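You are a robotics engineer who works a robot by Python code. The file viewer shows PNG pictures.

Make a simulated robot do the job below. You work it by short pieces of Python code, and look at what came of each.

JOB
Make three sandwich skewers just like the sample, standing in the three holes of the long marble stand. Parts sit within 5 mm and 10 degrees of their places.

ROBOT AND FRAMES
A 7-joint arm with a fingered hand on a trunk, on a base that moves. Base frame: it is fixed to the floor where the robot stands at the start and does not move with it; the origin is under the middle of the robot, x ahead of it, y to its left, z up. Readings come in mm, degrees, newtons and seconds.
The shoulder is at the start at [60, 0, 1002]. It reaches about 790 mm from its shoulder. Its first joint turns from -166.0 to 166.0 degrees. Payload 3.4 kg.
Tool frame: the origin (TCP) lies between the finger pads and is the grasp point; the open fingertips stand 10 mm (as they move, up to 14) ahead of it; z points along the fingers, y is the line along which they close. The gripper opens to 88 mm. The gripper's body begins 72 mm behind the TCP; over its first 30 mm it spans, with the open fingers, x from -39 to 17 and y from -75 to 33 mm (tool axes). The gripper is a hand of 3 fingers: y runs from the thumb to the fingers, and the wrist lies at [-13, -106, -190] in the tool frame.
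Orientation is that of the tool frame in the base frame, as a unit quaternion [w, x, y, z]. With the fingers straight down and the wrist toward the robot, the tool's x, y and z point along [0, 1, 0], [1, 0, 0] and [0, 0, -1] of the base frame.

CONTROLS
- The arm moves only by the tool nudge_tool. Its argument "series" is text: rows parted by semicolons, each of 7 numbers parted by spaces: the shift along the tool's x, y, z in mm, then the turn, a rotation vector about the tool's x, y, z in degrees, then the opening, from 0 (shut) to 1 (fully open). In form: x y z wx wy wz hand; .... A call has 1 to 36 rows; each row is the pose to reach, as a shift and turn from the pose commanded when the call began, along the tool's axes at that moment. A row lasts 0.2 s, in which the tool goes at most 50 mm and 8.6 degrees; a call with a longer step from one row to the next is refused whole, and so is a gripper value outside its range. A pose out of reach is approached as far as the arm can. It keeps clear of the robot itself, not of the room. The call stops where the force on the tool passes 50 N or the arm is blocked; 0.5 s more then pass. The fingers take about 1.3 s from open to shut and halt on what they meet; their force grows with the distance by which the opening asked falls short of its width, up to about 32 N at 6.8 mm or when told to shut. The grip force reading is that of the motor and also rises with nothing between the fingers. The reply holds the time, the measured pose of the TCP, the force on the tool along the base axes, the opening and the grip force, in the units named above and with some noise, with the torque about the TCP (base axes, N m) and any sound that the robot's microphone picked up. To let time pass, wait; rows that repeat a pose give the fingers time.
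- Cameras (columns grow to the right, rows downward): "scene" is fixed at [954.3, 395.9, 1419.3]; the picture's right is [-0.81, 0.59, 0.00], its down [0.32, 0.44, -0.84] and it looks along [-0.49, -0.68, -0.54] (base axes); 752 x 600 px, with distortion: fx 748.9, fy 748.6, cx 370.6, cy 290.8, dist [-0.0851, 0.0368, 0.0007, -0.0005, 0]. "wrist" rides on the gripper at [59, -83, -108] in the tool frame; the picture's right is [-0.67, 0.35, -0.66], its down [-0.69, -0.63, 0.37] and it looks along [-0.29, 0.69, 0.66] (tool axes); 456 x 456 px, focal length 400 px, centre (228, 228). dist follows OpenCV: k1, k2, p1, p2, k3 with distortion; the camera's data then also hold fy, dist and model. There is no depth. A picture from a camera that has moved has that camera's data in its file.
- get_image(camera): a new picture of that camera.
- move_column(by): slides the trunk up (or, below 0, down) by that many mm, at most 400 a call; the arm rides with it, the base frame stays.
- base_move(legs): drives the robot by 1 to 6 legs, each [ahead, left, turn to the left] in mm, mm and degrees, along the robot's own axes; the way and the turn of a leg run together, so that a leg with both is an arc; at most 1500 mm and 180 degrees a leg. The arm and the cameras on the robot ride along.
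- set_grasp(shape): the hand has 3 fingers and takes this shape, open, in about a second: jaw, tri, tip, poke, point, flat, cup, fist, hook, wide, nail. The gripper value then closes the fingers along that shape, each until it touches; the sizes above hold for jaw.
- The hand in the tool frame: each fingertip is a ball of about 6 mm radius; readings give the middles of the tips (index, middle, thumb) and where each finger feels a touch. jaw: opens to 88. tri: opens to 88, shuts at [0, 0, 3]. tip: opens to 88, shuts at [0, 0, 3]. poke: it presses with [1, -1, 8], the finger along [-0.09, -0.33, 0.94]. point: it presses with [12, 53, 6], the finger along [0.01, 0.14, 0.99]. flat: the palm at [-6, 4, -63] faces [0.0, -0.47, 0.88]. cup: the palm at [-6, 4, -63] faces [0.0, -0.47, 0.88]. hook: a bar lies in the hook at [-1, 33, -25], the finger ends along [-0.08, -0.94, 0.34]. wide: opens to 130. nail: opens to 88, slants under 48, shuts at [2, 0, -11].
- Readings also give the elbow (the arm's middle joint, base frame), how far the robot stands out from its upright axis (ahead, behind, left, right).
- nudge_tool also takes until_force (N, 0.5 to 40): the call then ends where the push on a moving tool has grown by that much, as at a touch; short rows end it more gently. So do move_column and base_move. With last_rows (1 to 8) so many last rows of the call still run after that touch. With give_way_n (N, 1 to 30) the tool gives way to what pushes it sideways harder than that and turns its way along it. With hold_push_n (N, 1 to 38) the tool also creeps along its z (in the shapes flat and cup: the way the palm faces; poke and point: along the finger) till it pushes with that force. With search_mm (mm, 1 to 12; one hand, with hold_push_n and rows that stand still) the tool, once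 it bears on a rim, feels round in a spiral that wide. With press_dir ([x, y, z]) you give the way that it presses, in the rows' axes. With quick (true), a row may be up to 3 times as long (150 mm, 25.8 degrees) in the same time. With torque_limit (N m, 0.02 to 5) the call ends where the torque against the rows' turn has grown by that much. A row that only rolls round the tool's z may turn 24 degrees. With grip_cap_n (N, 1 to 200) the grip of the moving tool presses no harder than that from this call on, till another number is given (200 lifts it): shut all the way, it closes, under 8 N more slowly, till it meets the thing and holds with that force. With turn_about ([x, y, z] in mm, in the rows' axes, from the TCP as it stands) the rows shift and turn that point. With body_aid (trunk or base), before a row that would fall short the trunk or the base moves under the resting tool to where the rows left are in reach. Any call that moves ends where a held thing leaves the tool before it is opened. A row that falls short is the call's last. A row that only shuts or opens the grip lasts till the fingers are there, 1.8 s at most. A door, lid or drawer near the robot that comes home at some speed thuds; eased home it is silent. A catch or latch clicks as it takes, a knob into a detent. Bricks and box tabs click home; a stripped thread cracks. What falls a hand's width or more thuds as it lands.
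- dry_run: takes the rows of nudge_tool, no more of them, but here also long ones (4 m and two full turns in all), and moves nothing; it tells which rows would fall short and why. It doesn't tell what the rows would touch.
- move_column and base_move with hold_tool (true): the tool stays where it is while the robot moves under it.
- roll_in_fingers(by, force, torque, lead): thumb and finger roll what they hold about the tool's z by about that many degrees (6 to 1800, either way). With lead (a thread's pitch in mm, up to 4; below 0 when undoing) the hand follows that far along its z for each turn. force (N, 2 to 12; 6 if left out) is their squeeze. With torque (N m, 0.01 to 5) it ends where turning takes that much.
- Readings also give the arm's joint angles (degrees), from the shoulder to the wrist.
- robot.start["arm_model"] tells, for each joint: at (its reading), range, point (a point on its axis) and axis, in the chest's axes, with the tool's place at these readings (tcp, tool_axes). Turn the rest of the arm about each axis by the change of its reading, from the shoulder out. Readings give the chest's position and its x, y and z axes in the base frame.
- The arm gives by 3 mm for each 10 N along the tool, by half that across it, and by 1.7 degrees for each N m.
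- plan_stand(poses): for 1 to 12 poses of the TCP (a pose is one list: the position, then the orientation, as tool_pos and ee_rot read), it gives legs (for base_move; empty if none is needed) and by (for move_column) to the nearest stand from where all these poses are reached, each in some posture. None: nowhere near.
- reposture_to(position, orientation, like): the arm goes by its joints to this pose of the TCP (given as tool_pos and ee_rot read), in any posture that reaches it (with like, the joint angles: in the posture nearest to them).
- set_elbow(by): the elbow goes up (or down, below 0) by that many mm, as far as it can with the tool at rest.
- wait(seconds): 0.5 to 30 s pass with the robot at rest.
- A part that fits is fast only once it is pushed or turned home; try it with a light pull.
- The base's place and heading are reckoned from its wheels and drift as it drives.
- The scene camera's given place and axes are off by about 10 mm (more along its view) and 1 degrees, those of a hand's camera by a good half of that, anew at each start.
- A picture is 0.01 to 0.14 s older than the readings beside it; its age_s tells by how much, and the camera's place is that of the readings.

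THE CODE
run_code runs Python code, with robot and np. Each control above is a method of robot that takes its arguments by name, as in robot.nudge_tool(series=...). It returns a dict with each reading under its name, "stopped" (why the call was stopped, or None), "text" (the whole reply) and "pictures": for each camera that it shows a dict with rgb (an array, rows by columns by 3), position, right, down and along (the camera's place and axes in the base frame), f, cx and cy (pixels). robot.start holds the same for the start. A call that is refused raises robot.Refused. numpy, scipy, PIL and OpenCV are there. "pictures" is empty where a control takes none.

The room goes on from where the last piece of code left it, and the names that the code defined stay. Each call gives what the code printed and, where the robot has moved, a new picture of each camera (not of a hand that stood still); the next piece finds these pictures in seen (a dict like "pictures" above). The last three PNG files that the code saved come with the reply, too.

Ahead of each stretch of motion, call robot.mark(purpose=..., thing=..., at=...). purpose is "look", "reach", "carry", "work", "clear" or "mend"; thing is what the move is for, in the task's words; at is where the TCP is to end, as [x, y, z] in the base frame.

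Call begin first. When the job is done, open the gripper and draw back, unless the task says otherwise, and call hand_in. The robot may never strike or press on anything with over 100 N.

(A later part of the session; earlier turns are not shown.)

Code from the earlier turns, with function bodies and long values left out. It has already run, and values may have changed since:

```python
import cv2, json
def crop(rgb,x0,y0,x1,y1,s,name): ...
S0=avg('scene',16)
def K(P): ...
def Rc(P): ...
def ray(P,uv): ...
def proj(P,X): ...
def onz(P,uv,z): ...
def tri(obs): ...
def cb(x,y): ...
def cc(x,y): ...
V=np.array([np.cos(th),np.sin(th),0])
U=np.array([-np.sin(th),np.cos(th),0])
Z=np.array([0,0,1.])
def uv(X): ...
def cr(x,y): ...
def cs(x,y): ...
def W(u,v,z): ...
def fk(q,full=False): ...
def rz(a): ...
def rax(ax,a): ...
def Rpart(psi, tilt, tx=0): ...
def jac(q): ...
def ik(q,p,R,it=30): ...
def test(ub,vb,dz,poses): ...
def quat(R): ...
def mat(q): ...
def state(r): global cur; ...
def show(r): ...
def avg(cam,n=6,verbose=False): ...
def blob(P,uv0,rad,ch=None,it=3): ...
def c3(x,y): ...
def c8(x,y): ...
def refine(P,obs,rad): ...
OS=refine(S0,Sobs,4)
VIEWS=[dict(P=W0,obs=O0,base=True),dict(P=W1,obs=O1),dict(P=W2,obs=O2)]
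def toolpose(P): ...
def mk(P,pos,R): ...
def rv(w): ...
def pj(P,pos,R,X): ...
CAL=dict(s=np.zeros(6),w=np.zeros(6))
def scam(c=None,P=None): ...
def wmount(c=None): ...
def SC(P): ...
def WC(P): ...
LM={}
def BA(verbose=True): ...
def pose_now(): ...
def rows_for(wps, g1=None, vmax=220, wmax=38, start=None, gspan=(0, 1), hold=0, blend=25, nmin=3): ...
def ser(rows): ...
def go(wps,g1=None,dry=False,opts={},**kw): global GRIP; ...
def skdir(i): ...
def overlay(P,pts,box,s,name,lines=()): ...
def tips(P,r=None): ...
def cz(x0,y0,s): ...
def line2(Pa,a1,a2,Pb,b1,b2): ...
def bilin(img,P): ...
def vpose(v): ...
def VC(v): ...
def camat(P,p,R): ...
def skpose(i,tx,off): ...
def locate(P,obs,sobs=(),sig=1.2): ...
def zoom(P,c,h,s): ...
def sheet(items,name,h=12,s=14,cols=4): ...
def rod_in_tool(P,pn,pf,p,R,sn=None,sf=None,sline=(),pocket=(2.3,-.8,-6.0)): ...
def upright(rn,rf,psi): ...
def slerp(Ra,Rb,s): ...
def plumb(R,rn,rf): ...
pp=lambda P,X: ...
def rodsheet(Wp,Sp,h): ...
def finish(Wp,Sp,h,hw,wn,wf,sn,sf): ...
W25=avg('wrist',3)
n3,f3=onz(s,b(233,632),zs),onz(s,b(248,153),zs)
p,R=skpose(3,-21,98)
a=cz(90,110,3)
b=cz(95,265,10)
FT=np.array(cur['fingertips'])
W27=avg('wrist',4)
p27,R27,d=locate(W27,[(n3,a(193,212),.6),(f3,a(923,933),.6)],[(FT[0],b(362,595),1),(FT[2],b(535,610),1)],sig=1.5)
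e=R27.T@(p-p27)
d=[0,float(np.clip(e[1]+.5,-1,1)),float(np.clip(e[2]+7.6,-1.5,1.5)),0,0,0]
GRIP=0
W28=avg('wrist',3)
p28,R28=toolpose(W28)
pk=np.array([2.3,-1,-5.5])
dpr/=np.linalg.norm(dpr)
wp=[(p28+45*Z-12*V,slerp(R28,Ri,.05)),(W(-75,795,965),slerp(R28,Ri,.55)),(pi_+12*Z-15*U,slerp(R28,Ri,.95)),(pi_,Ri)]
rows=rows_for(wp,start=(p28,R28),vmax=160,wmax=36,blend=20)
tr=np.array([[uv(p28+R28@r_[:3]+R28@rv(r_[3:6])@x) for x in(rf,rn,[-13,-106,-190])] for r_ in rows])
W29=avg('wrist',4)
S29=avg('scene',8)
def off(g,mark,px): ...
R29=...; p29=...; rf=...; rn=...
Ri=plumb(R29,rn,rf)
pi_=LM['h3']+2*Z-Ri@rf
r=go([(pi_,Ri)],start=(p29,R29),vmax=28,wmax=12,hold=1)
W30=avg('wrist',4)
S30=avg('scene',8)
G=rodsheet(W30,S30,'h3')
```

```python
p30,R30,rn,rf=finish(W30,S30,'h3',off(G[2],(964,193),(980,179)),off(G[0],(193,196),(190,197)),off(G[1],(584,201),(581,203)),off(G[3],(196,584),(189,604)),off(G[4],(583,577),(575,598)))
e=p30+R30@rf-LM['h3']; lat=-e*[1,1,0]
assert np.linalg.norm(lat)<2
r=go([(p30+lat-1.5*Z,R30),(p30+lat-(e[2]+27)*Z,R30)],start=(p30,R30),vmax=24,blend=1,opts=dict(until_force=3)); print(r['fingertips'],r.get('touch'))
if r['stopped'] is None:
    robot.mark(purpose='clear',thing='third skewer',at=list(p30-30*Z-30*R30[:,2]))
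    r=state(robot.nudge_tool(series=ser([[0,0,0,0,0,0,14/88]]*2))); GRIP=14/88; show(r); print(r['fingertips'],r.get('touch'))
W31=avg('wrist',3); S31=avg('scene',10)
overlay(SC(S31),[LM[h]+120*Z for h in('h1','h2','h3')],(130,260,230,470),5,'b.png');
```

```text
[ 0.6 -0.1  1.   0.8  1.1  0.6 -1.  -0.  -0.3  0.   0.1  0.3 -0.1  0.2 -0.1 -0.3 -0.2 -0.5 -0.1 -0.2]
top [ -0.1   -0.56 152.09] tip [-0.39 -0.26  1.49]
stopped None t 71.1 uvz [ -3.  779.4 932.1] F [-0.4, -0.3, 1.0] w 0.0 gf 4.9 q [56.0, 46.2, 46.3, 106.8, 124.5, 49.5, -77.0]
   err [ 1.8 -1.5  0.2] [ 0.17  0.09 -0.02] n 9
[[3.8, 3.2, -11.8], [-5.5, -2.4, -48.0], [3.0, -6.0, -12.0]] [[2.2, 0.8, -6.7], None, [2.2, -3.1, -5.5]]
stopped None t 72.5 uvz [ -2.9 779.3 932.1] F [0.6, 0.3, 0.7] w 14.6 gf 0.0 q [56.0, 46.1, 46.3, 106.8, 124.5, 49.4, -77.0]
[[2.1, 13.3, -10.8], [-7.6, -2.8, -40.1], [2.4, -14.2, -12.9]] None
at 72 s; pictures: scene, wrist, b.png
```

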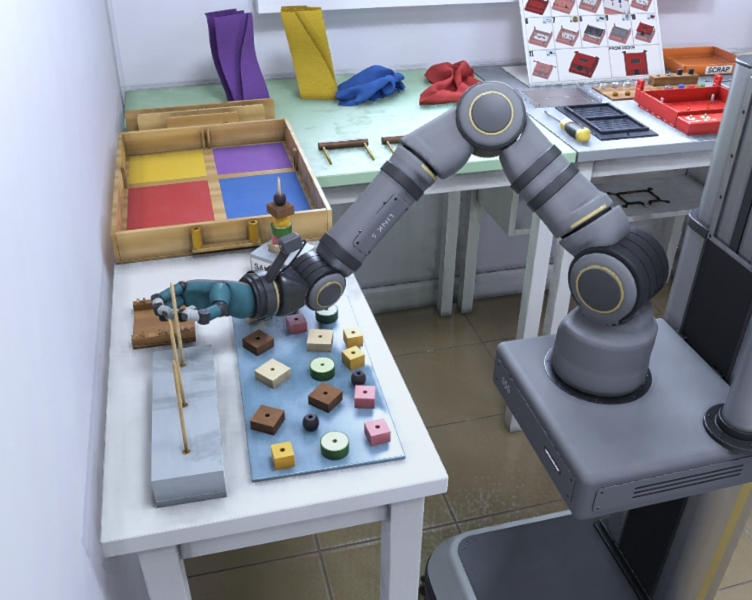

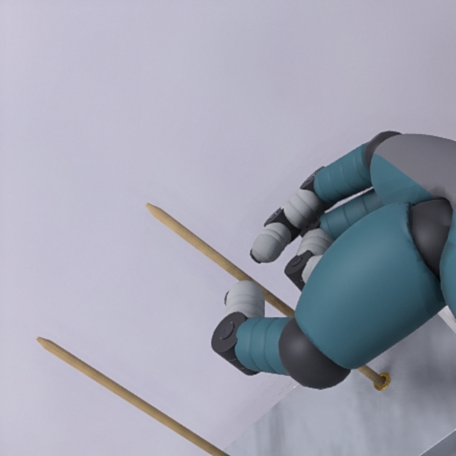

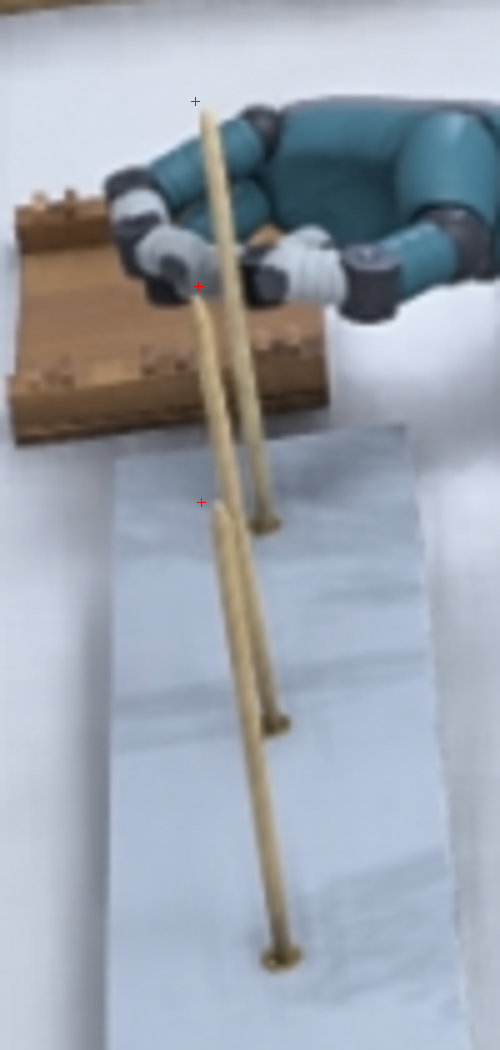

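```python
from scipy.optimize import minimize
def sq(c,yaw,w):
    Rr=rz(yaw); return np.array([c+Rr@(U*sx+V*sy)*w/2 for sx,sy in[(1,1),(1,-1),(-1,-1),(-1,1)]])
def edges(c,yaw,w,h,cam):
    T=sq(c,yaw,w); B=T-h*Z; E=[]; vis=[]
    for i in range(4):
        j=(i+1)%4; m=(T[i]+T[j])/2; v=(m-c)@(cam-m)>0; vis.append(v); E.append((T[i],T[j],'top%d'%v))
        if v: E.append((B[i],B[j],'bot'))
    for i in range(4):
        if vis[i] or vis[i-1]: E.append((T[i],B[i],'vert'))
    return E
def escore(P,E,step=.7):
    A=np.array([e[0] for e in E]);B=np.array([e[1] for e in E]); R=Rc(P)
    a=pj(P,P['position'],R,A); b=pj(P,P['position'],R,B); L=np.linalg.norm(b-a,axis=1); t=(b-a)/L[:,None]; n=np.c_[-t[:,1],t[:,0]]
    s=np.linspace(.12,.88,9)[None,:,None]; X=a[:,None]+(b-a)[:,None]*s
    if 'f32' not in P: P['f32']=P['rgb'].astype(np.float32)
    def smp(Y): return cv2.remap(P['f32'],Y[...,0].astype(np.float32),Y[...,1].astype(np.float32),cv2.INTER_CUBIC,borderMode=cv2.BORDER_REPLICATE)
    g=np.linalg.norm(smp(X+n[:,None]*step)-smp(X-n[:,None]*step),axis=2)
    return (np.sqrt(g+1).mean(1)*L).sum()/L.sum()
DIM={'wb':(30,14),'br':(30,14),'ham':(24,16),'ch':(22,18),'cu':(30,14),'ol':(18,18)}
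kind=lambda k:k.rstrip('123')
YAW={}
s0=SC(S0)
for k in [g+str(i) for g in('wb','br','ham','ch') for i in(1,2,3)]:
    cams=[s0]+[VC(v) for v in VIEWS[:3] if k in v['obs'] and not(k=='ch3')]
    w,h=DIM[kind(k)]
    f=lambda x:-sum(escore(P,edges(LM[k],x[0],x[1],x[2],P['position'])) for P in cams)
    best=min([(y,ww,h) for y in np.arange(-45,45,2.) for ww in(w-2,w-1,w,w+1,w+2)],key=f)
    o=minimize(f,best,method='Nelder-Mead',options=dict(initial_simplex=np.array(best)+np.vstack([np.zeros(3),np.diag([2,.7,.7])]),xatol=.05)); YAW[k]=o.x[0]; print(k,o.x,uv(LM[k]))
```

```text
wb1 [37.97 31.93 13.45] [ -2.4  670.56 841.06]
wb2 [-16.68  31.96  13.58] [-57.64 600.62 841.05]
wb3 [10.51 31.96 13.89] [-144.53  673.36  841.06]
br1 [-33.04  29.6   13.36] [ 80.5  687.16 841.03]
br2 [-45.79  29.67  13.31] [ 56.67 615.16 841.02]
br3 [34.43 29.62 13.07] [-71.12 680.9  841.02]
ham1 [ 5.54 23.9  15.4 ] [129.35 569.41 843.02]
ham2 [-14.31  23.9   15.5 ] [ 67.36 569.31 843.01]
ham3 [ 5.76 23.88 15.29] [-101.22  625.43  843.04]
ch1 [ 3.24 21.88 17.32] [143.62 678.37 845.03]
ch2 [18.47 21.78 17.17] [ -8.25 566.97 845.02]
ch3 [ 0.5  21.95 16.11] [-51.4  557.58 845.04]
at 72 s; pictures: none, as the robot has not moved
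```

```python
g=cz(258,190,16); zt=LM['h1'][2]
def yawof(pts,z):
    X=[onz(s0,g(*p),z) for p in pts]; out=[]
    for A,B in zip(X,X[1:]):
        d=B-A; ang=np.degrees(np.arctan2(d@U,d@V)); out.append((round((ang+45)%90-45,1),round(np.linalg.norm(d),1)))
    return out,[uv(x).round(1) for x in X]
print('brown',yawof([(140,232),(305,330),(578,258)],zt+76))
print('pale',yawof([(165,968),(435,1058),(625,918)],zt))
print('ham',yawof([(232,862),(470,895)],zt+14))
print('cheese',yawof([(292,610),(505,575)],zt+44))
X=[onz(s0,cs(*p),zt) for p in[(48,760),(385,865),(637,690)]]
print('block',[(np.degrees(np.arctan2((B-A)@U,(B-A)@V))+45)%90-45 for A,B in zip(X,X[1:])],uv((X[0]+X[2])/2),uv(LM['stip']))
cS=(X[0]+X[2])/2
SY={}
for k,top in[('wb',14),('ham',30),('ch',62),('br',76)]:
    w={'wb':32,'ham':24,'ch':22,'br':30}[k]; h=DIM[k][1]
    def f(x):
        E=edges(cS+top*Z+x[1]*U+x[2]*V,x[0],w,h,s0['position']); 
        E=[e for e in E if e[2] in({'wb':('bot','vert','top1'),'ham':('bot','vert'),'ch':('bot','vert'),'br':('bot','vert','top1','top0')}[k])]
        return -escore(s0,E)+.1*(x[1]**2+x[2]**2)/4
    best=min([(y,a_,b_) for y in np.arange(-45,45,2.) for a_ in(-2,0,2) for b_ in(-1,0,1)],key=f)
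    o=minimize(f,best,method='Nelder-Mead',options=dict(initial_simplex=np.array(best)+np.vstack([np.zeros(3),np.diag([2,.7,.7])]))); print(k,o.x); SY[k]=o.x
L=[]
for k,top in[('wb',14),('ham',30),('ch',62),('br',76)]:
    w={'wb':32,'ham':24,'ch':22,'br':30}[k]; x=SY[k]
    L+=[np.array(e[:2]) for e in edges(cS+top*Z+x[1]*U+x[2]*V,x[0],w,DIM[k][1],s0['position']) if e[2] in('bot','vert')]
overlay(s0,[],(258,190,306,262),14,'a.png',L);
```

```text
brown ([(np.float64(27.3), np.float64(26.5)), (np.float64(19.2), np.float64(27.8))], [array([-268.5,  639.4,  937.3]), array([-244.9,  627.3,  937.3]), array([-254.1,  601. ,  937.3])])
pale ([(np.float64(44.7), np.float64(32.1)), (np.float64(-43.4), np.float64(31.3))], [array([-266.2,  642.3,  861.3]), array([-243.4,  619.6,  861.3]), array([-266.2,  598.1,  861.3])])
ham ([(np.float64(-28.5), np.float64(23.8))], [array([-260.1,  635.8,  875.3]), array([-248.7,  614.9,  875.3])])
cheese ([(np.float64(7.2), np.float64(20.3))], [array([-252.2,  629.4,  905.3]), array([-254.7,  609.2,  905.3])])
block [np.float64(-43.13230836594329), np.float64(44.111416949710986)] [-261.02  619.97  861.32] [-265.51  619.68  981.31]
wb [-43.04  -0.81   0.7 ]
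ham [-26.81  -2.7    0.59]
ch [7.15 1.57 0.67]
br [22.96 -1.58 -0.09]
at 72 s; pictures: a.png
```

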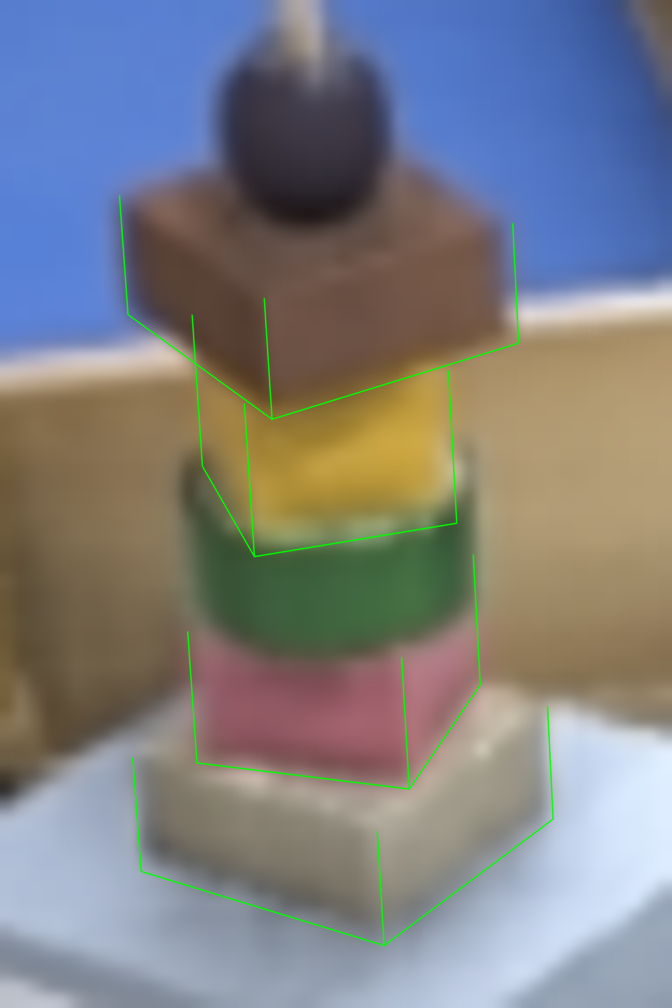

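```python
DIM.update(wb=(32,14),br=(30,14))
ZM=LM['ham1'][2]-16; ZT=LM['h1'][2]; print(ZM,ZT)
def chain(pts,rad,n=4):
    o=[]
    for i in range(len(pts)-1):
        for s in np.linspace(0,1,n,endpoint=False): o.append(np.r_[np.array(pts[i])*(1-s)+np.array(pts[i+1])*s,rad[i]*(1-s)+rad[i+1]*s])
    o.append(np.r_[pts[-1],rad[-1]]); return o
def hand(w):
    t=(w-15.5)/72.5; L=lambda a,b:a+(b-a)*t
    H=chain([(5,6+w/2,3),(6,L(23,52),L(-4.5,-10)),(8,L(31,50),L(-24,-30)),(10,25,-70)],[6,6.5,7,8])
    H+=chain([(-9,6+w/2,3),(-10,L(26,55),L(-4.5,-10)),(-11,L(38,55),L(-24,-30)),(-12,26,-72)],[6,6.5,7,8])
    H+=chain([(0,-7-w/2,3),(0,L(-24,-49),-13),(1,L(-34,-46),-43),(1,-30,-65),(0,-27,-82)],[6.5,7.5,9,14,13])
    for x in(5,-9,-20): H+=chain([(x if x>-20 else -12,20,-76),(x,-10,-90),(x,-35,-108)],[11,12,14])
    H+=chain([(-13,-52,-118),(-13,-70,-142),(-13,-106,-190)],[33,35,38],3)
    H+=chain([(20,-70,-130),(64,-100,-118)],[7,7])+[np.r_[66,-103,-116,20]]
    return np.array(H)
def sd_box(X,c,yaw,hw,z0,z1):
    d=(X-c)@rz(yaw); a=np.abs(np.c_[d@U,d@V])-hw; zz=np.maximum(z0-X[:,2],X[:,2]-z1); q=np.c_[a,zz]
    return np.linalg.norm(np.maximum(q,0),axis=1)+np.minimum(q.max(1),0)
def sd_cyl(X,c,r,z0,z1):
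    q=np.c_[np.linalg.norm((X-c)[:,:2],axis=1)-r,np.maximum(z0-X[:,2],X[:,2]-z1)]
    return np.linalg.norm(np.maximum(q,0),axis=1)+np.minimum(q.max(1),0)
ONMAT={k for k in LM if kind(k) in DIM}; STACK={'h1':0,'h2':0,'h3':0}
def clear(p,R,w,skip=(),onmat=None,stack=None,extra=None):
    H=hand(w)
    if extra is not None: H=np.vstack([H,extra])
    X=p+H[:,:3]@R.T; D={}
    for k in (ONMAT if onmat is None else onmat):
        if k in skip: continue
        ww,h=DIM[kind(k)]
        D[k]=sd_box(X,LM[k],YAW[k],ww/2,ZM,ZM+h) if k in YAW else sd_cyl(X,LM[k],ww/2,ZM,ZM+h)
    D['stand']=sd_box(X,LM['h2'],.3,np.array([110,35]),ZT-40,ZT)
    for h,s in (STACK if stack is None else stack).items():
        if h in skip: continue
        D[h]=sd_cyl(X,LM[h],5,ZT,ZT+120)
        if s: D[h]=np.minimum(D[h],sd_cyl(X,LM[h],22,ZT,ZT+s))
    D['sample']=np.minimum(sd_cyl(X,W(-265.5,620,0),23,ZT,ZT+120),sd_box(X,W(-265.5,620,0),45,35,ZT-40,ZT)); D['wall']=877-X@V
    D={k:(v-H[:,3]).min() for k,v in D.items() if k not in skip}; k=min(D,key=D.get); return round(D[k],1),k
TILT={'wb':20,'ham':20,'cu':20,'ch':15,'br':6,'ol':0}
XOFF={'wb':2,'ham':0,'cu':-1.5,'ch':-1.5,'br':-1.5,'ol':-1.5}
HM={'wb':6.6,'ham':7.2,'cu':6.6,'ch':8.5,'br':7.3,'ol':9.0}   # height of the middle finger's ball over the mat
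def grasp(k,psi):
    g=kind(k); R=Rpart(psi,TILT[g]); xh=rz(psi)@U
    zt=ZM+HM[g]-(R@np.array([-9,0,3]))[2]
    c=R@np.array([0,0,3.]); p=LM[k]-xh*(XOFF[g]+c@xh); p[2]=zt; return p,R
RB=np.array(cur['chest axes']).T; RB=rz(-22.2); OB=np.array(cur['chest position'])
def armq(p,R,q0=(20,25,10,95,10,35,0)):
    q,e,pts=ik(q0,RB.T@(p-OB),RB.T@R,150); return q.round(0),round(e,1)
rem=set(ONMAT)
for g in('wb','ham','cu','ch','br','ol'):
    for i in(1,2,3):
        k=g+str(i); ps=[YAW[k]+90*j for j in(-2,-1,0,1) if -125<YAW[k]+90*j<75] if k in YAW else range(-90,60,15)
        print(k,[(round(ps_),)+clear(*grasp(k,ps_),DIM[g][0]+9,skip=(k,),onmat=rem) for ps_ in ps] if k in YAW else [(ps_,float(clear(*grasp(k,ps_),DIM[g][0]+9,skip=(k,),onmat=rem)[0])) for ps_ in ps])
    rem-={g+'1',g+'2',g+'3'}
BASE={'wb':0,'ham':14,'cu':30,'ch':44,'br':62,'ol':76}
for g,pss in[('wb',(-90,0)),('ham',(-73,17)),('cu',(-60,-45,-30)),('ch',(-39,)),('br',(-22,)),('ol',(-40,-20,0))]:
    for ps_ in pss:
        p,R=grasp(g+'1',ps_); o=[]
        for h in STACK:
            q=p-LM[g+'1']+LM[h]+(BASE[g]+DIM[g][1])*Z
            o.append((min(clear(q+dz*Z,R,DIM[g][0]+10,skip=(h,'stand'),stack={x:BASE[g]+DIM[g][1] for x in STACK}) for dz in(0,20,40)),armq(q,R)[0].astype(int).tolist()))
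        H=hand(DIM[g][0]); own=(sd_cyl(q+H[:,:3]@R.T,LM[h],2.5,ZT,ZT+120)-H[:,3]).min()
        print(g,ps_,'own',round(own,1),[(float(a[0]),a[1],b) for a,b in o])
```

```text
827.0230462838852 861.317395572039
wb1 [(-52, np.float64(3.6), 'br3'), (38, np.float64(17.0), 'stand')]
wb2 [(-107, np.float64(8.0), 'cu2'), (-17, np.float64(-5.2), 'ch3'), (73, np.float64(8.2), 'cu2')]
wb3 [(-79, np.float64(15.7), 'ham3'), (11, np.float64(-18.2), 'sample')]
ham1 [(-84, np.float64(5.1), 'ham2'), (6, np.float64(2.7), 'cu1')]
ham2 [(-104, np.float64(-7.3), 'ol2'), (-14, np.float64(-2.6), 'br2')]
ham3 [(-84, np.float64(-3.5), 'ol3'), (6, np.float64(0.9), 'cu3')]
cu1 [(-90, 2.3), (-75, -2.3), (-60, -3.4), (-45, -7.7), (-30, -3.1), (-15, 6.9), (0, 5.7), (15, 1.6), (30, 1.4), (45, 3.7)]
cu2 [(-90, 1.1), (-75, 6.7), (-60, 5.9), (-45, 3.7), (-30, 5.1), (-15, -1.4), (0, -3.6), (15, -4.3), (30, -3.4), (45, 1.6)]
cu3 [(-90, 18.6), (-75, 15.2), (-60, 8.0), (-45, 3.4), (-30, 1.7), (-15, -3.9), (0, -0.2), (15, 8.5), (30, 19.0), (45, 6.9)]
ch1 [(-87, np.float64(8.8), 'br1'), (3, np.float64(14.5), 'stand')]
ch2 [(-72, np.float64(-7.7), 'ch3'), (18, np.float64(15.5), 'ch3')]
ch3 [(-89, np.float64(-2.3), 'ch2'), (1, np.float64(21.6), 'ch2')]
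br1 [(-123, np.float64(-13.3), 'h1'), (-33, np.float64(5.6), 'ol1'), (57, np.float64(14.2), 'stand')]
br2 [(-46, np.float64(31.6), 'ol1'), (44, np.float64(0.1), 'ol1')]
br3 [(-56, np.float64(55.4), 'stand'), (34, np.float64(16.2), 'stand')]
ol1 [(-90, 52.3), (-75, 61.0), (-60, 69.7), (-45, 65.3), (-30, 61.8), (-15, 59.2), (0, 55.3), (15, 54.2), (30, 52.1), (45, 50.5)]
ol2 [(-90, 61.5), (-75, 68.5), (-60, 75.6), (-45, 75.3), (-30, 67.5), (-15, 59.7), (0, 53.1), (15, 48.8), (30, 47.7), (45, 42.8)]
ol3 [(-90, 23.5), (-75, 22.2), (-60, 27.3), (-45, 36.3), (-30, 46.9), (-15, 55.5), (0, 61.0), (15, 49.0), (30, 33.0), (45, 14.6)]
wb -90 own 13.2 [(12.1, 'h2', [-37, 55, -26, 44, -20, 82, 121]), (12.1, 'h3', [-35, 46, -29, 61, -21, 71, 118]), (15.4, 'h2', [-30, 41, -32, 70, -22, 62, 113])]
wb 0 own 13.2 [(7.3, 'h2', [5, 31, 15, 82, 8, 29, 7]), (7.2, 'h3', [17, 30, 19, 83, 15, 32, -7]), (48.5, 'wall', [27, 33, 21, 80, 20, 36, -18])]
ham -73 own 10.0 [(8.0, 'h2', [-38, 43, -24, 62, -25, 65, 111]), (8.0, 'h3', [-34, 36, -27, 74, -26, 56, 106]), (21.5, 'h2', [-28, 32, -29, 80, -25, 49, 99])]
ham 17 own 10.0 [(-1.0, 'h2', [13, 37, 25, 71, 14, 41, -15]), (-1.0, 'h3', [22, 38, 26, 71, 18, 46, -24]), (38.8, 'h2', [30, 41, 26, 66, 20, 52, -32])]
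cu -60 own 9.8 [(8.7, 'h2', [-36, 35, -20, 70, -27, 56, 100]), (8.7, 'h3', [-30, 29, -22, 79, -27, 48, 94]), (23.5, 'h2', [-22, 26, -23, 84, -24, 41, 85])]
cu -45 own 9.8 [(14.2, 'h2', [-31, 29, -16, 78, -26, 43, 85]), (14.2, 'h3', [-23, 25, -17, 85, -22, 37, 76]), (29.3, 'h2', [-12, 23, -15, 88, -16, 32, 63])]
cu -30 own 9.8 [(17.0, 'h2', [-22, 26, -9, 82, -18, 34, 64]), (17.0, 'h3', [-11, 23, -6, 87, -11, 30, 51]), (35.9, 'h2', [3, 22, -2, 88, -1, 29, 34])]
ch -39 own 9.1 [(18.6, 'h2', [-26, 30, -11, 72, -24, 49, 74]), (18.6, 'h3', [-18, 25, -11, 80, -21, 42, 65]), (33.2, 'h2', [-8, 23, -10, 82, -15, 38, 53])]
br -22 own 13.1 [(32.3, 'h2', [-19, 31, -3, 66, -22, 52, 51]), (32.3, 'h3', [-10, 27, -3, 73, -17, 47, 41]), (39.6, 'h2', [0, 25, -1, 75, -11, 44, 29])]
ol -40 own 7.1 [(22.7, 'h2', [-25, 44, -8, 42, -27, 76, 63]), (22.7, 'h3', [-19, 36, -9, 56, -26, 67, 59]), (30.6, 'h2', [-11, 31, -10, 63, -23, 60, 51])]
ol -20 own 7.1 [(33.8, 'h2', [-20, 35, -2, 58, -25, 60, 46]), (33.8, 'h3', [-12, 29, -2, 66, -21, 54, 38]), (39.9, 'h2', [-2, 26, -2, 70, -16, 50, 28])]
ol 0 own 7.1 [(42.4, 'h2', [-11, 31, 6, 64, -16, 51, 22]), (42.4, 'h3', [-1, 27, 8, 70, -10, 47, 11]), (43.1, 'h2', [10, 26, 9, 71, -4, 46, -1])]
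at 72 s; pictures: none, as the robot has not moved
```

```python
def hand(w):
    t=(w-15.5)/72.5; L=lambda a,b:a+(b-a)*t
    H=chain([(5,6+w/2,3),(6,L(23,52),L(-4.5,-10)),(8,L(31,50),L(-24,-30)),(10,25,-70)],[6,6.5,7,8])
    H+=chain([(-9,6+w/2,3),(-10,L(26,55),L(-4.5,-10)),(-11,L(38,55),L(-24,-30)),(-12,26,-72)],[6,6.5,7,8])
    H+=chain([(0,-7-w/2,3),(0,L(-24,-49),-13),(1,L(-34,-46),-43),(1,-30,-65),(0,-27,-82)],[6.5,7.5,9,14,13])
    for x in(5,-3,-11): H+=chain([(x,20,-76),(x,-10,-90),(x-3,-35,-108)],[11,12,14])
    H+=chain([(-13,-52,-118),(-13,-70,-142),(-13,-106,-190)],[33,35,38],3)
    H+=chain([(20,-70,-130),(64,-100,-118)],[7,7])+[np.r_[66,-103,-116,20]]
    return np.array(H)
ALL=sorted(ONMAT); MG=8
PW={}
for k in ALL:
    g=kind(k); ps=[YAW[k]+90*j for j in(-2,-1,0,1) if -112<YAW[k]+90*j<60] if k in YAW else list(range(-100,50,10))
    for a_ in ps:
        p,R=grasp(k,a_); H=hand(DIM[g][0]+MG); X=p+H[:,:3]@R.T
        D={'fix':clear(p,R,DIM[g][0]+MG,onmat=())[0]}
        for o in ALL:
            if o!=k:
                ww,h=DIM[kind(o)]; D[o]=((sd_box(X,LM[o],YAW[o],ww/2,ZM,ZM+h) if o in YAW else sd_cyl(X,LM[o],ww/2,ZM,ZM+h))-H[:,3]).min()
        PW[k,a_]=D
GO=['wb','ham','cu','ch','br','ol']; PSI={'wb':0,'ham':-73,'cu':-30,'ch':-39,'br':-22,'ol':-15}
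from functools import lru_cache
def bestg(k,rem):
    o=[(min(D[x] for x in D if x=='fix' or x in rem),a_) for (kk,a_),D in PW.items() if kk==k]
    return max(o,key=lambda t:min(t[0],7)-abs(t[1]-PSI[kind(k)])/60)
@lru_cache(None)
def dp(rem):
    if not rem: return 0,()
    cnt={g:3-sum(kind(k)==g for k in rem) for g in GO}; out=[]
    for k in rem:
        i=GO.index(kind(k))
        if i and cnt[GO[i-1]]<=cnt[GO[i]]: continue
        c,a_=bestg(k,rem); s,seq=dp(rem-{k}); out.append((s+max(0,7-c)**2+abs(a_-PSI[kind(k)])/60+.01*i*len(rem),((k,round(float(a_)),round(float(c),1)),)+seq))
    return min(out)
print(dp(frozenset(ALL)))
for g,ps_ in PSI.items():
    p,R=grasp(g+'1',ps_)
    for hi,h in enumerate(STACK):
        q=p-LM[g+'1']+LM[h]+(BASE[g]+DIM[g][1])*Z
        print(g,h,'layerwise',min(clear(q+dz*Z,R,DIM[g][0]+10,skip=(h,'stand'),stack={x:BASE[g]+DIM[g][1] for x in STACK}) for dz in(0,20,40)),'others full',min(clear(q+dz*Z,R,DIM[g][0]+10,skip=(h,'stand'),stack={x:94*(j<hi) for j,x in enumerate(STACK)}) for dz in(0,20,40)))
```

```text
(np.float64(15.979572698051783), (('wb1', 38, 17.2), ('wb2', -107, 8.4), ('wb3', -79, 15.8), ('ham1', -84, 5.4), ('cu2', -70, 8.9), ('ch1', 3, 11.0), ('br1', 57, 14.3), ('ol3', -10, 7.3), ('ham3', -84, 17.7), ('cu1', -10, 10.2), ('ch3', 1, 21.4), ('br3', -56, 55.3), ('ol2', -20, 9.2), ('ham2', -104, 22.2), ('cu3', -30, 53.9), ('ch2', -72, 47.3), ('br2', -46, 31.5), ('ol1', -20, 61.0)))
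wb h1 layerwise (np.float64(15.1), 'h2') others full (np.float64(15.1), 'h2')
wb h2 layerwise (np.float64(15.1), 'h3') others full (np.float64(15.1), 'h3')
wb h3 layerwise (np.float64(48.5), 'wall') others full (np.float64(48.5), 'wall')
ham h1 layerwise (np.float64(8.0), 'h2') others full (np.float64(17.2), 'h2')
ham h2 layerwise (np.float64(8.0), 'h3') others full (np.float64(17.2), 'h3')
ham h3 layerwise (np.float64(21.5), 'h2') others full (np.float64(19.5), 'h2')
cu h1 layerwise (np.float64(17.9), 'h2') others full (np.float64(17.9), 'h2')
cu h2 layerwise (np.float64(17.8), 'h3') others full (np.float64(17.8), 'h3')
cu h3 layerwise (np.float64(35.9), 'h2') others full (np.float64(35.9), 'h2')
ch h1 layerwise (np.float64(18.6), 'h2') others full (np.float64(23.0), 'h2')
ch h2 layerwise (np.float64(18.6), 'h3') others full (np.float64(22.9), 'h3')
ch h3 layerwise (np.float64(33.2), 'h2') others full (np.float64(33.2), 'h2')
br h1 layerwise (np.float64(32.3), 'h2') others full (np.float64(41.6), 'h2')
br h2 layerwise (np.float64(32.3), 'h3') others full (np.float64(39.6), 'h1')
br h3 layerwise (np.float64(39.6), 'h2') others full (np.float64(39.6), 'h2')
ol h1 layerwise (np.float64(36.5), 'h2') others full (np.float64(53.3), 'h2')
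ol h2 layerwise (np.float64(36.5), 'h3') others full (np.float64(42.2), 'h1')
ol h3 layerwise (np.float64(42.2), 'h2') others full (np.float64(42.2), 'h2')
at 72 s; pictures: none, as the robot has not moved
```

```python
def pathclear(wp,start,w,skip=(),extra=None,first=0,last=0,**kw):
    rows=rows_for(wp,start=start,**kw); p0,R0=start; A=np.vstack([np.zeros(6),rows[:,:6]]); out=[]
    for i in range(first,len(rows)-last):
        out.append(min(clear(p0+R0@x[:3],R0@rv(x[3:]),w,skip=skip,extra=extra) for x in((A[i]+A[i+1])/2,A[i+1])))
    return [(float(a),b) for a,b in out]
def scenehole(Sp,k): return blob(Sp,OS[k][0],4)
p31,R31=toolpose(W31)
pg,Rg=grasp('wb1',YAW['wb1']); print(uv(pg))
back=-R31[:,2].copy(); back[2]=0; back/=np.linalg.norm(back)
wp=[(p31+32*back+12*Z,R31),(W(-35,700,945),slerp(R31,Rg,.45)),(pg+45*Z,Rg)]
kw=dict(vmax=180,wmax=40,blend=20)
print(pathclear(wp,(p31,R31),20,**kw)); print(clear(pg+45*Z,Rg,88))
go(wp,start=(p31,R31),dry=True,**kw)
```

```text
[ -4.79 672.42 839.52]
[(2.8, 'h3'), (4.3, 'h3'), (13.1, 'h3'), (18.9, 'h3'), (25.5, 'h3'), (16.7, 'sample'), (8.9, 'sample'), (7.0, 'sample'), (8.5, 'sample'), (15.5, 'sample'), (26.9, 'sample'), (40.5, 'h3'), (41.9, 'h3'), (37.9, 'wb1'), (33.2, 'wb1'), (31.6, 'wb1')]
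(np.float64(25.7), 'stand')
16 every row is in reach
fingertips at the last pose, as now bent (base frame): [[631.0, -265.0, 893.0], [621.0, -287.0, 918.0], [605.0, -273.0, 894.0]]
at 72 s; pictures: scene, wrist
```

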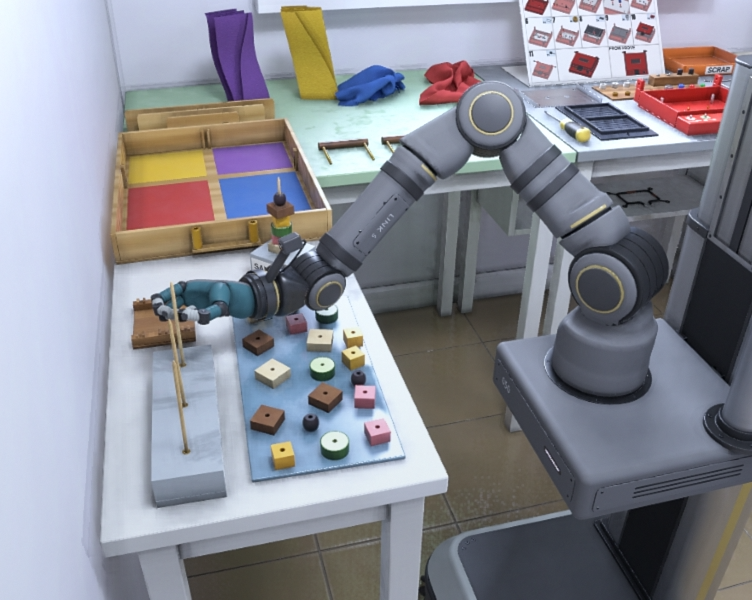

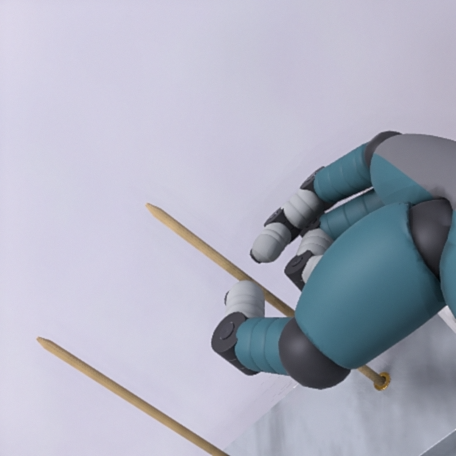

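```python
wp=[(p31+26*back-8*V+10*Z,R31),(W(8,700,945),slerp(R31,Rg,.4)),(pg+45*Z,Rg)]
pc=pathclear(wp,(p31,R31),20,**kw); print(pc)
assert min(a for a,b in pc if b=='sample' or a>100)>30 if any(b=='sample' for a,b in pc) else True
robot.mark(purpose='reach',thing='pale bread',at=list(pg))
r=go(wp,start=(p31,R31),**kw)
r=state(robot.set_grasp(shape='jaw')); GRIP=1.0; print(r['width'],r['fingertips'])
W32=avg('wrist',4); S32=avg('scene',8)
overlay(WC(W32),[LM[k] for k in ALL+['h1','h2','h3']]+[LM[h]+120*Z for h in STACK],(0,0,456,456),2,'a.png');
```

```text
[(0.6, 'h3'), (-0.5, 'h3'), (6.2, 'h3'), (11.3, 'h3'), (15.3, 'h3'), (22.3, 'h3'), (27.6, 'h3'), (30.4, 'h3'), (31.9, 'h3'), (33.5, 'h3'), (35.8, 'h3'), (38.8, 'h3'), (42.4, 'h3'), (37.4, 'wb1'), (33.0, 'wb1'), (31.6, 'wb1')]
stopped None t 76.0 uvz [ -7.5 674.9 881.9] F [-0.4, -0.5, -0.5] w 15.3 gf 0.1 q [40.6, 28.4, 29.2, 86.4, 30.5, 61.7, -59.1]
   err [-3.4  1.7 -0.8] [-0.17  0.22 -0.11] n 16
82.2 [[4.1, 47.1, 2.8], [-9.4, 43.6, 3.8], [-0.2, -49.0, 1.8]]
at 77 s; pictures: scene, wrist, a.png
```

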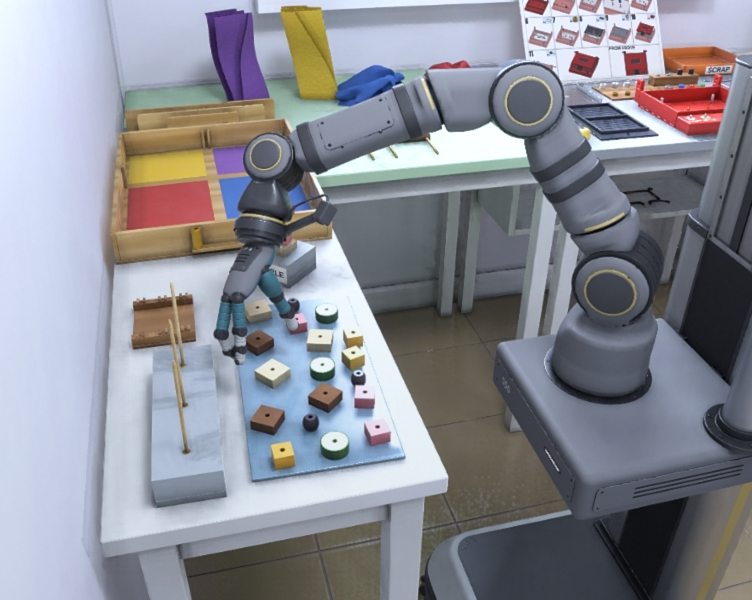

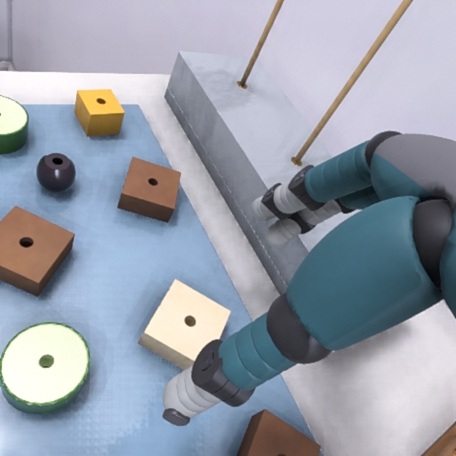

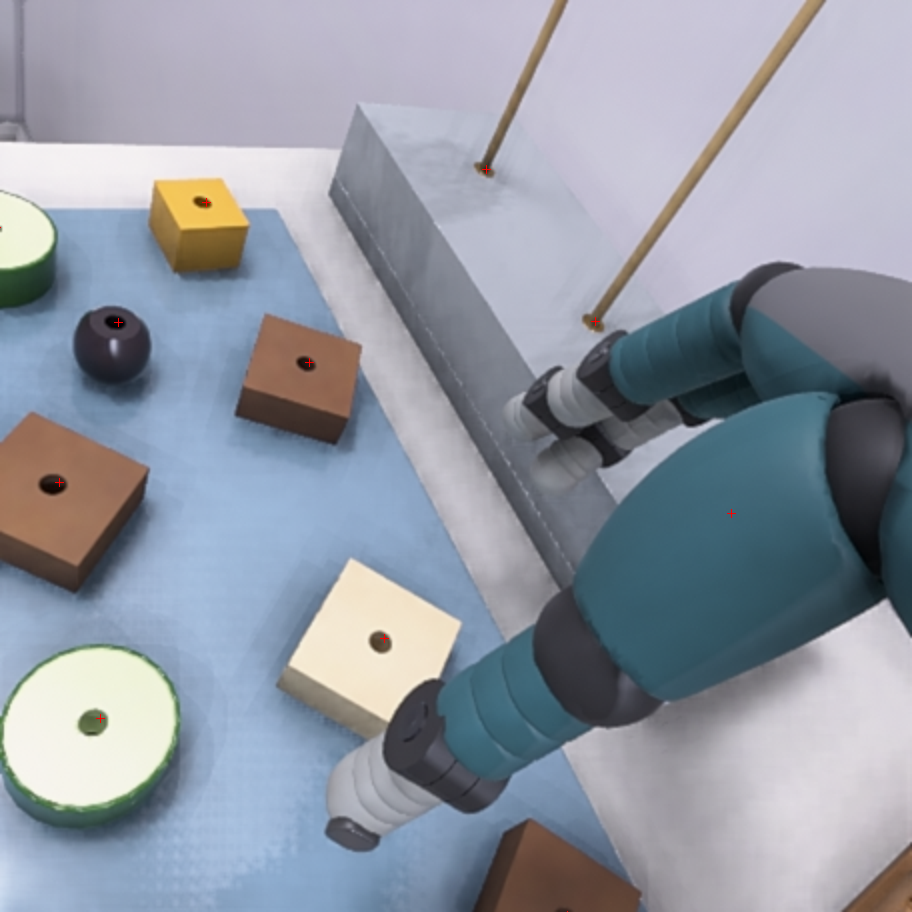

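```python
COL={k:S0['rgb'][int(OS[k][0][1]),int(OS[k][0][0])+6].astype(float) for k in ALL}
def occluded(P,p,R,X,w):
    H=hand(w)[:-10]; C=p+H[:,:3]@R.T; d=X-P['position']; L=np.linalg.norm(d); d=d/L; t=(C-P['position'])@d
    return bool(np.any((np.linalg.norm(C-P['position']-t[:,None]*d,axis=1)<H[:,3]+4)&(t>15)&(t<L)))
def autoobs(P,keys=None,pose=None):
    p,R=pose or toolpose(P); c=camat(P,p,R); obs={}
    for k in (keys or ONMAT):
        if kind(k)=='ol': continue
        dist=(LM[k]-c['position'])@Rc(c)[:,2]
        if dist<30: continue
        q=pp(c,LM[k]); rad=400*5.6/dist
        if q.min()<rad*.8 or q.max()>456-rad*.8 or occluded(c,p,R,LM[k],cur['width']): continue
        q2=blob(P,q,rad,it=5); g=P['rgb'].astype(float).mean(2)
        ring=bilin(g,q2+rad*.9*np.c_[np.cos(np.arange(12)*.5236),np.sin(np.arange(12)*.5236)]); cen=bilin(g,q2[None])[0]
        if np.linalg.norm(q2-q)<rad and cen<.72*np.median(ring) and np.percentile(ring,20)>.8*np.median(ring): obs[k]=(q2,.35)
    return obs
def fix(P,extra=(),sobs=(),verbose=True):
    obs=autoobs(P); o=[(k,v[0],v[1]) for k,v in obs.items()]+list(extra)
    if not o and not sobs: print('no landmarks'); return toolpose(P)
    p,R,d=locate(P,o,sobs); print(list(obs),d); return p,R
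ob=autoobs(W32); print(ob)
VIEWS.append(dict(P=W32,obs=ob))
import inspect
p32,R32=fix(W32)
```

```text
{'wb1': (array([189.71, 320.66]), 0.35), 'cu2': (array([ 46.04, 360.95]), 0.35), 'br2': (array([ 25.9 , 241.89]), 0.35), 'ch1': (array([100.6 , 100.79]), 0.35), 'br1': (array([152.45, 181.47]), 0.35)}
locate res [-0.1 -0.6 -0.2 -0.   0.2  0.5  0.2 -0.1  0.2  0.1  1.2 -0.1 -0.2 -0.2 -0.3 -0.3]
['wb1', 'cu2', 'br2', 'ch1', 'br1'] [ 1.44 -0.13 -0.28 -0.04 -0.04 -0.04]
at 77 s; pictures: none, as the robot has not moved
```

```python
BA(False); print(CAL)
ZM=LM['ham1'][2]-16; ZT=LM['h1'][2]; print(ZM,ZT)
p32,R32=fix(W32); pg,Rg=grasp('wb1',YAW['wb1'])
r=go([(pg+18*Z,Rg),(pg+.6*Z,Rg)],41/88,start=(p32,R32),vmax=50,blend=8,gspan=(0,.45),hold=1); print(r['fingertips'],r.get('touch'))
W33=avg('wrist',4); S33=avg('scene',6); p33,R33=fix(W33); print('off',uv(p33-pg),'tips over mat',[round((p33+R33@t)[2]-ZM,1) for t in cur['fingertips']])
overlay(camat(W33,p33,R33),[LM[k] for k in ALL]+[p33+R33@t for t in cur['fingertips']],(100,160,380,420),3,'a.png');
overlay(SC(S33),[p33+R33@t for t in cur['fingertips']],(225,320,325,410),8,'b.png');
```

```text
{'s': array([-3.34,  0.13,  0.95,  0.11,  0.44, -0.26]), 'w': array([  4.17, -11.41,  -0.2 ,   0.51,   0.07,   0.2 ])}
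826.9363699328055 861.0690295515647
locate res [ 0.  -0.1 -0.  -0.   0.   0.1 -0.  -0.   0.1  0.1  0.4 -0.1 -0.  -0.1 -0.  -0. ]
['wb1', 'cu2', 'br2', 'ch1', 'br1'] [ 0.53 -0.14 -0.03 -0.01 -0.01 -0.  ]
stopped None t 79.0 uvz [ -3.9 670.4 839.5] F [-0.7, -0.2, 1.8] w 40.2 gf 0.0 q [41.2, 30.8, 29.7, 91.8, 31.7, 55.4, -64.5]
   err [ 3.2 -3.2 -1.1] [-0.24 -0.29  0.31] n 8
[[4.9, 26.1, 3.6], [-9.2, 25.3, 2.3], [0.3, -26.3, 2.3]] [None, [-12.5, 25.1, 8.3], None]
locate res [ 1.2 -0.2  4.6  0.3 -0.2  1.2 -1.7 -0.3 -2.5 -0.9 -1.3 -0.8  0.9 -2.1  0.8 -0.4 -1.1 -1.2]
['wb1', 'cu1', 'cu2', 'br2', 'ch1', 'br1'] [ 1.09 -2.46  1.01 -0.06 -0.16 -0.18]
off [ 1.37 -1.26  0.5 ] tips over mat [np.float64(11.4), np.float64(7.9), np.float64(10.8)]
at 79 s; pictures: scene, wrist, a.png, b.png
```

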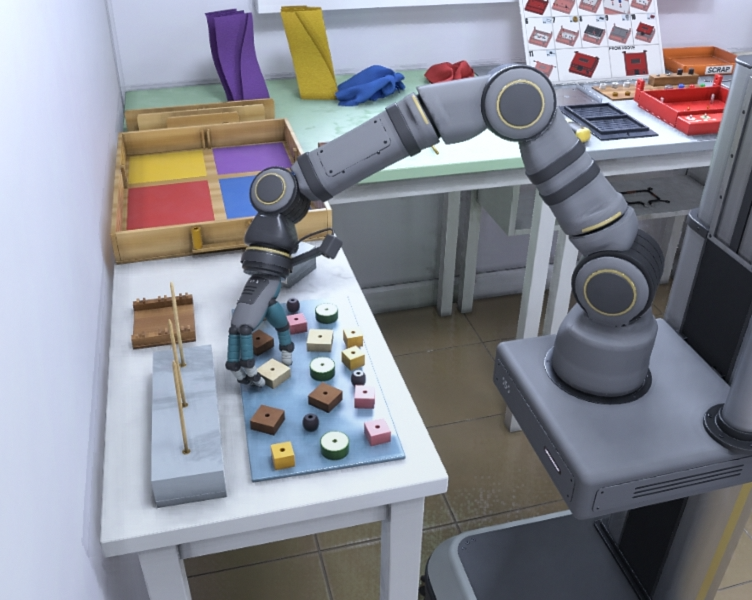

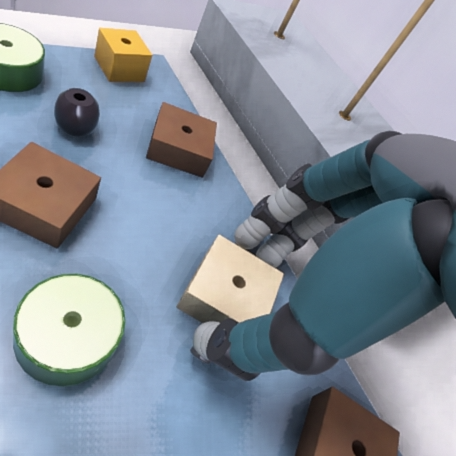

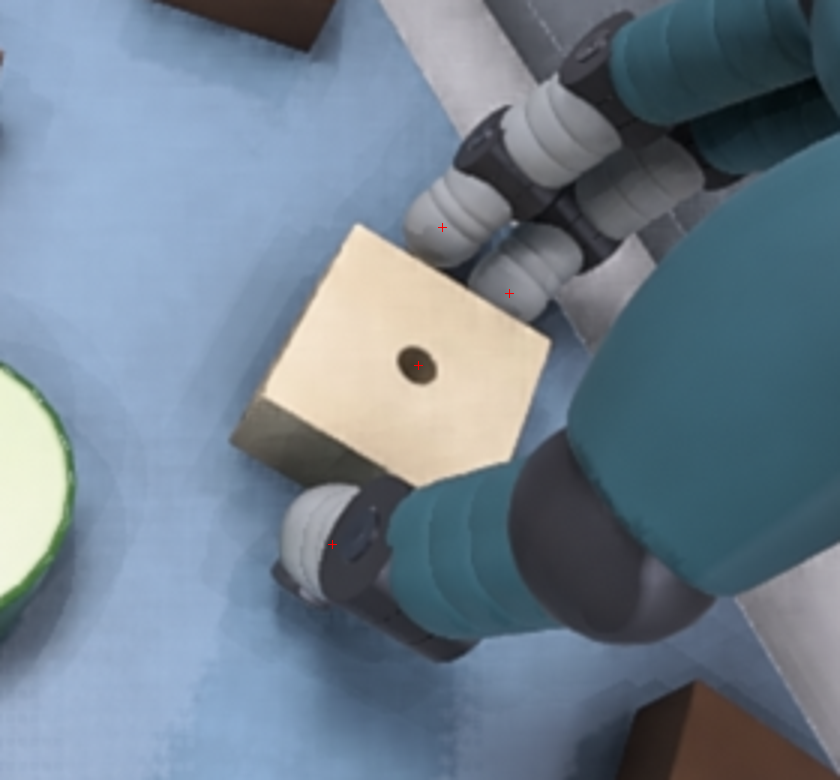

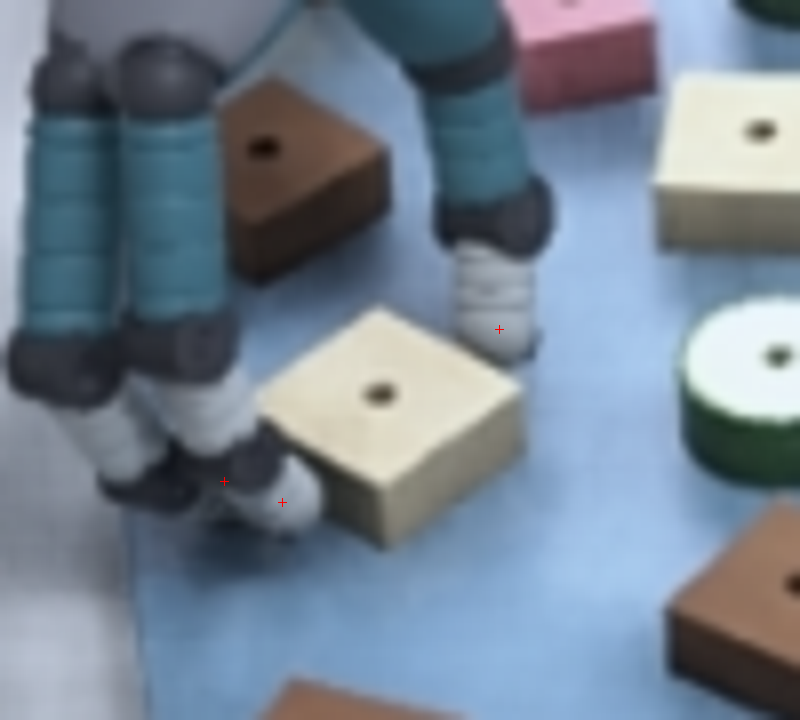

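```python
def shut(p,R,dz=0,cap=5,lat=np.zeros(3)):
    global GRIP
    d=list(R.T@(dz*Z+lat))+[0,0,0]
    r=state(robot.nudge_tool(series=ser([d+[0],d+[0],d+[0]]),grip_cap_n=cap)); GRIP=0; show(r); print(r['fingertips'],r.get('touch')); return r
r=shut(p33,R33,.4)
W34=avg('wrist',3); S34=avg('scene',4)
overlay(WC(W34),[],(100,160,380,420),3,'a.png');
```

```text
stopped None t 80.3 uvz [ -4.2 670.5 839.4] F [-0.9, 0.9, 0.9] w 28.3 gf 4.8 q [41.1, 31.0, 29.6, 91.6, 31.7, 55.5, -64.4]
[[4.8, 19.0, 3.5], [-8.5, 19.9, 3.2], [-0.5, -21.4, 2.9]] [[4.5, 14.7, 3.1], [-10.9, 17.5, 5.4], [0.3, -17.1, 3.5]]
at 80 s; pictures: scene, wrist, a.png
```

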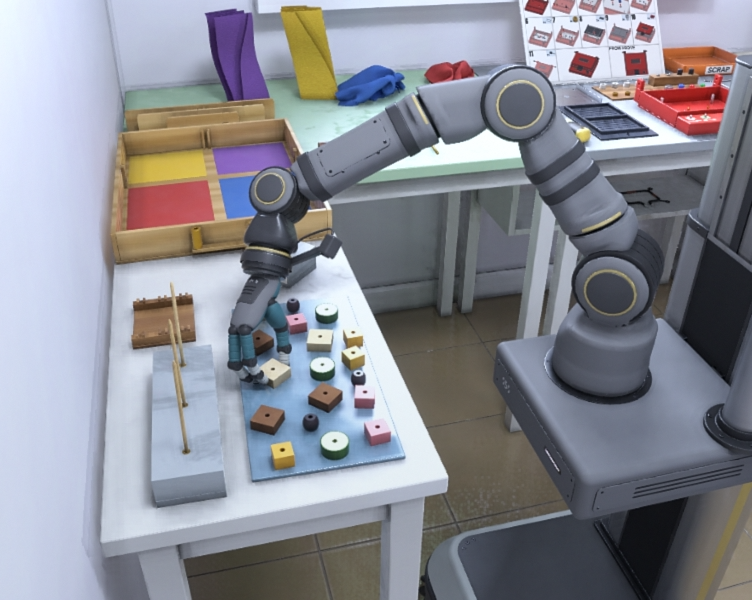

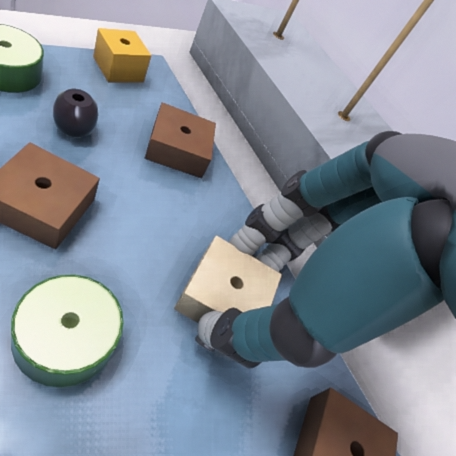

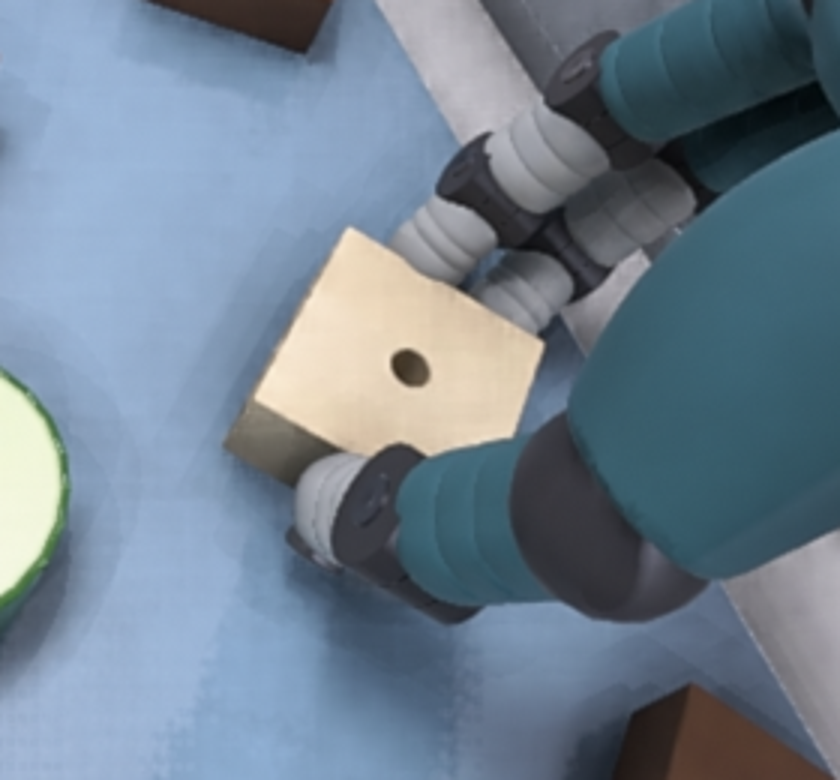

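```python
def autoobs(P,keys=None,pose=None):
    p,R=pose or toolpose(P); c=camat(P,p,R); obs={}
    for k in (keys or ONMAT):
        if kind(k)=='ol': continue
        dist=(LM[k]-c['position'])@Rc(c)[:,2]
        if dist<30: continue
        q=pp(c,LM[k]); rad=400*5.6/dist
        if q.min()<rad*1.1 or q.max()>456-rad*1.1 or occluded(c,p,R,LM[k],cur['width']): continue
        q2=blob(P,q,rad,it=5); g=P['rgb'].astype(float).mean(2)
        ring=bilin(g,q2+rad*.9*np.c_[np.cos(np.arange(12)*.5236),np.sin(np.arange(12)*.5236)]); cen=bilin(g,q2[None])[0]
        if np.linalg.norm(q2-q)<rad*1.2 and cen<.72*np.median(ring) and np.percentile(ring,20)>.8*np.median(ring): obs[k]=(q2,.35)
    return obs
ONMAT.discard('wb1')
p34,R34=fix(W34)
c=camat(W34,p34,R34); hq=blob(W34,(236.5,282.5),12); top=onz(c,hq,LM['wb1'][2]); print(uv(top-LM['wb1']))
HT=R34.T@(top-p34); RP=R34.T@rz(YAW['wb1']); print('hole in tool',HT)
S34=avg('scene',12)
TS={'h1':(173.6,360.2),'h2':(168.9,318.8),'h3':(171.0,281.4)}
sheet([(S34,TS[h]) for h in TS]+[(S31,TS['h3'])]+[(W25,(50,365.5)),(W25,(134,217)),(W31,(37,338)),(W31,(146,204))],'a.png',h=8,s=18)
```

```text
locate res [ 0.   0.2 -0.1 -0.2 -0.3  0.1  0.5 -0.1  0.5 -0.8  1.5  0.2 -0.  -0. ]
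['cu2', 'br2', 'ch1', 'br1'] [ 0.56 -0.93  1.84  0.03 -0.01 -0.  ]
[ 0.09 -0.51  0.  ]
hole in tool [ 1.94 -0.54  0.15]
at 80 s; pictures: a.png
```

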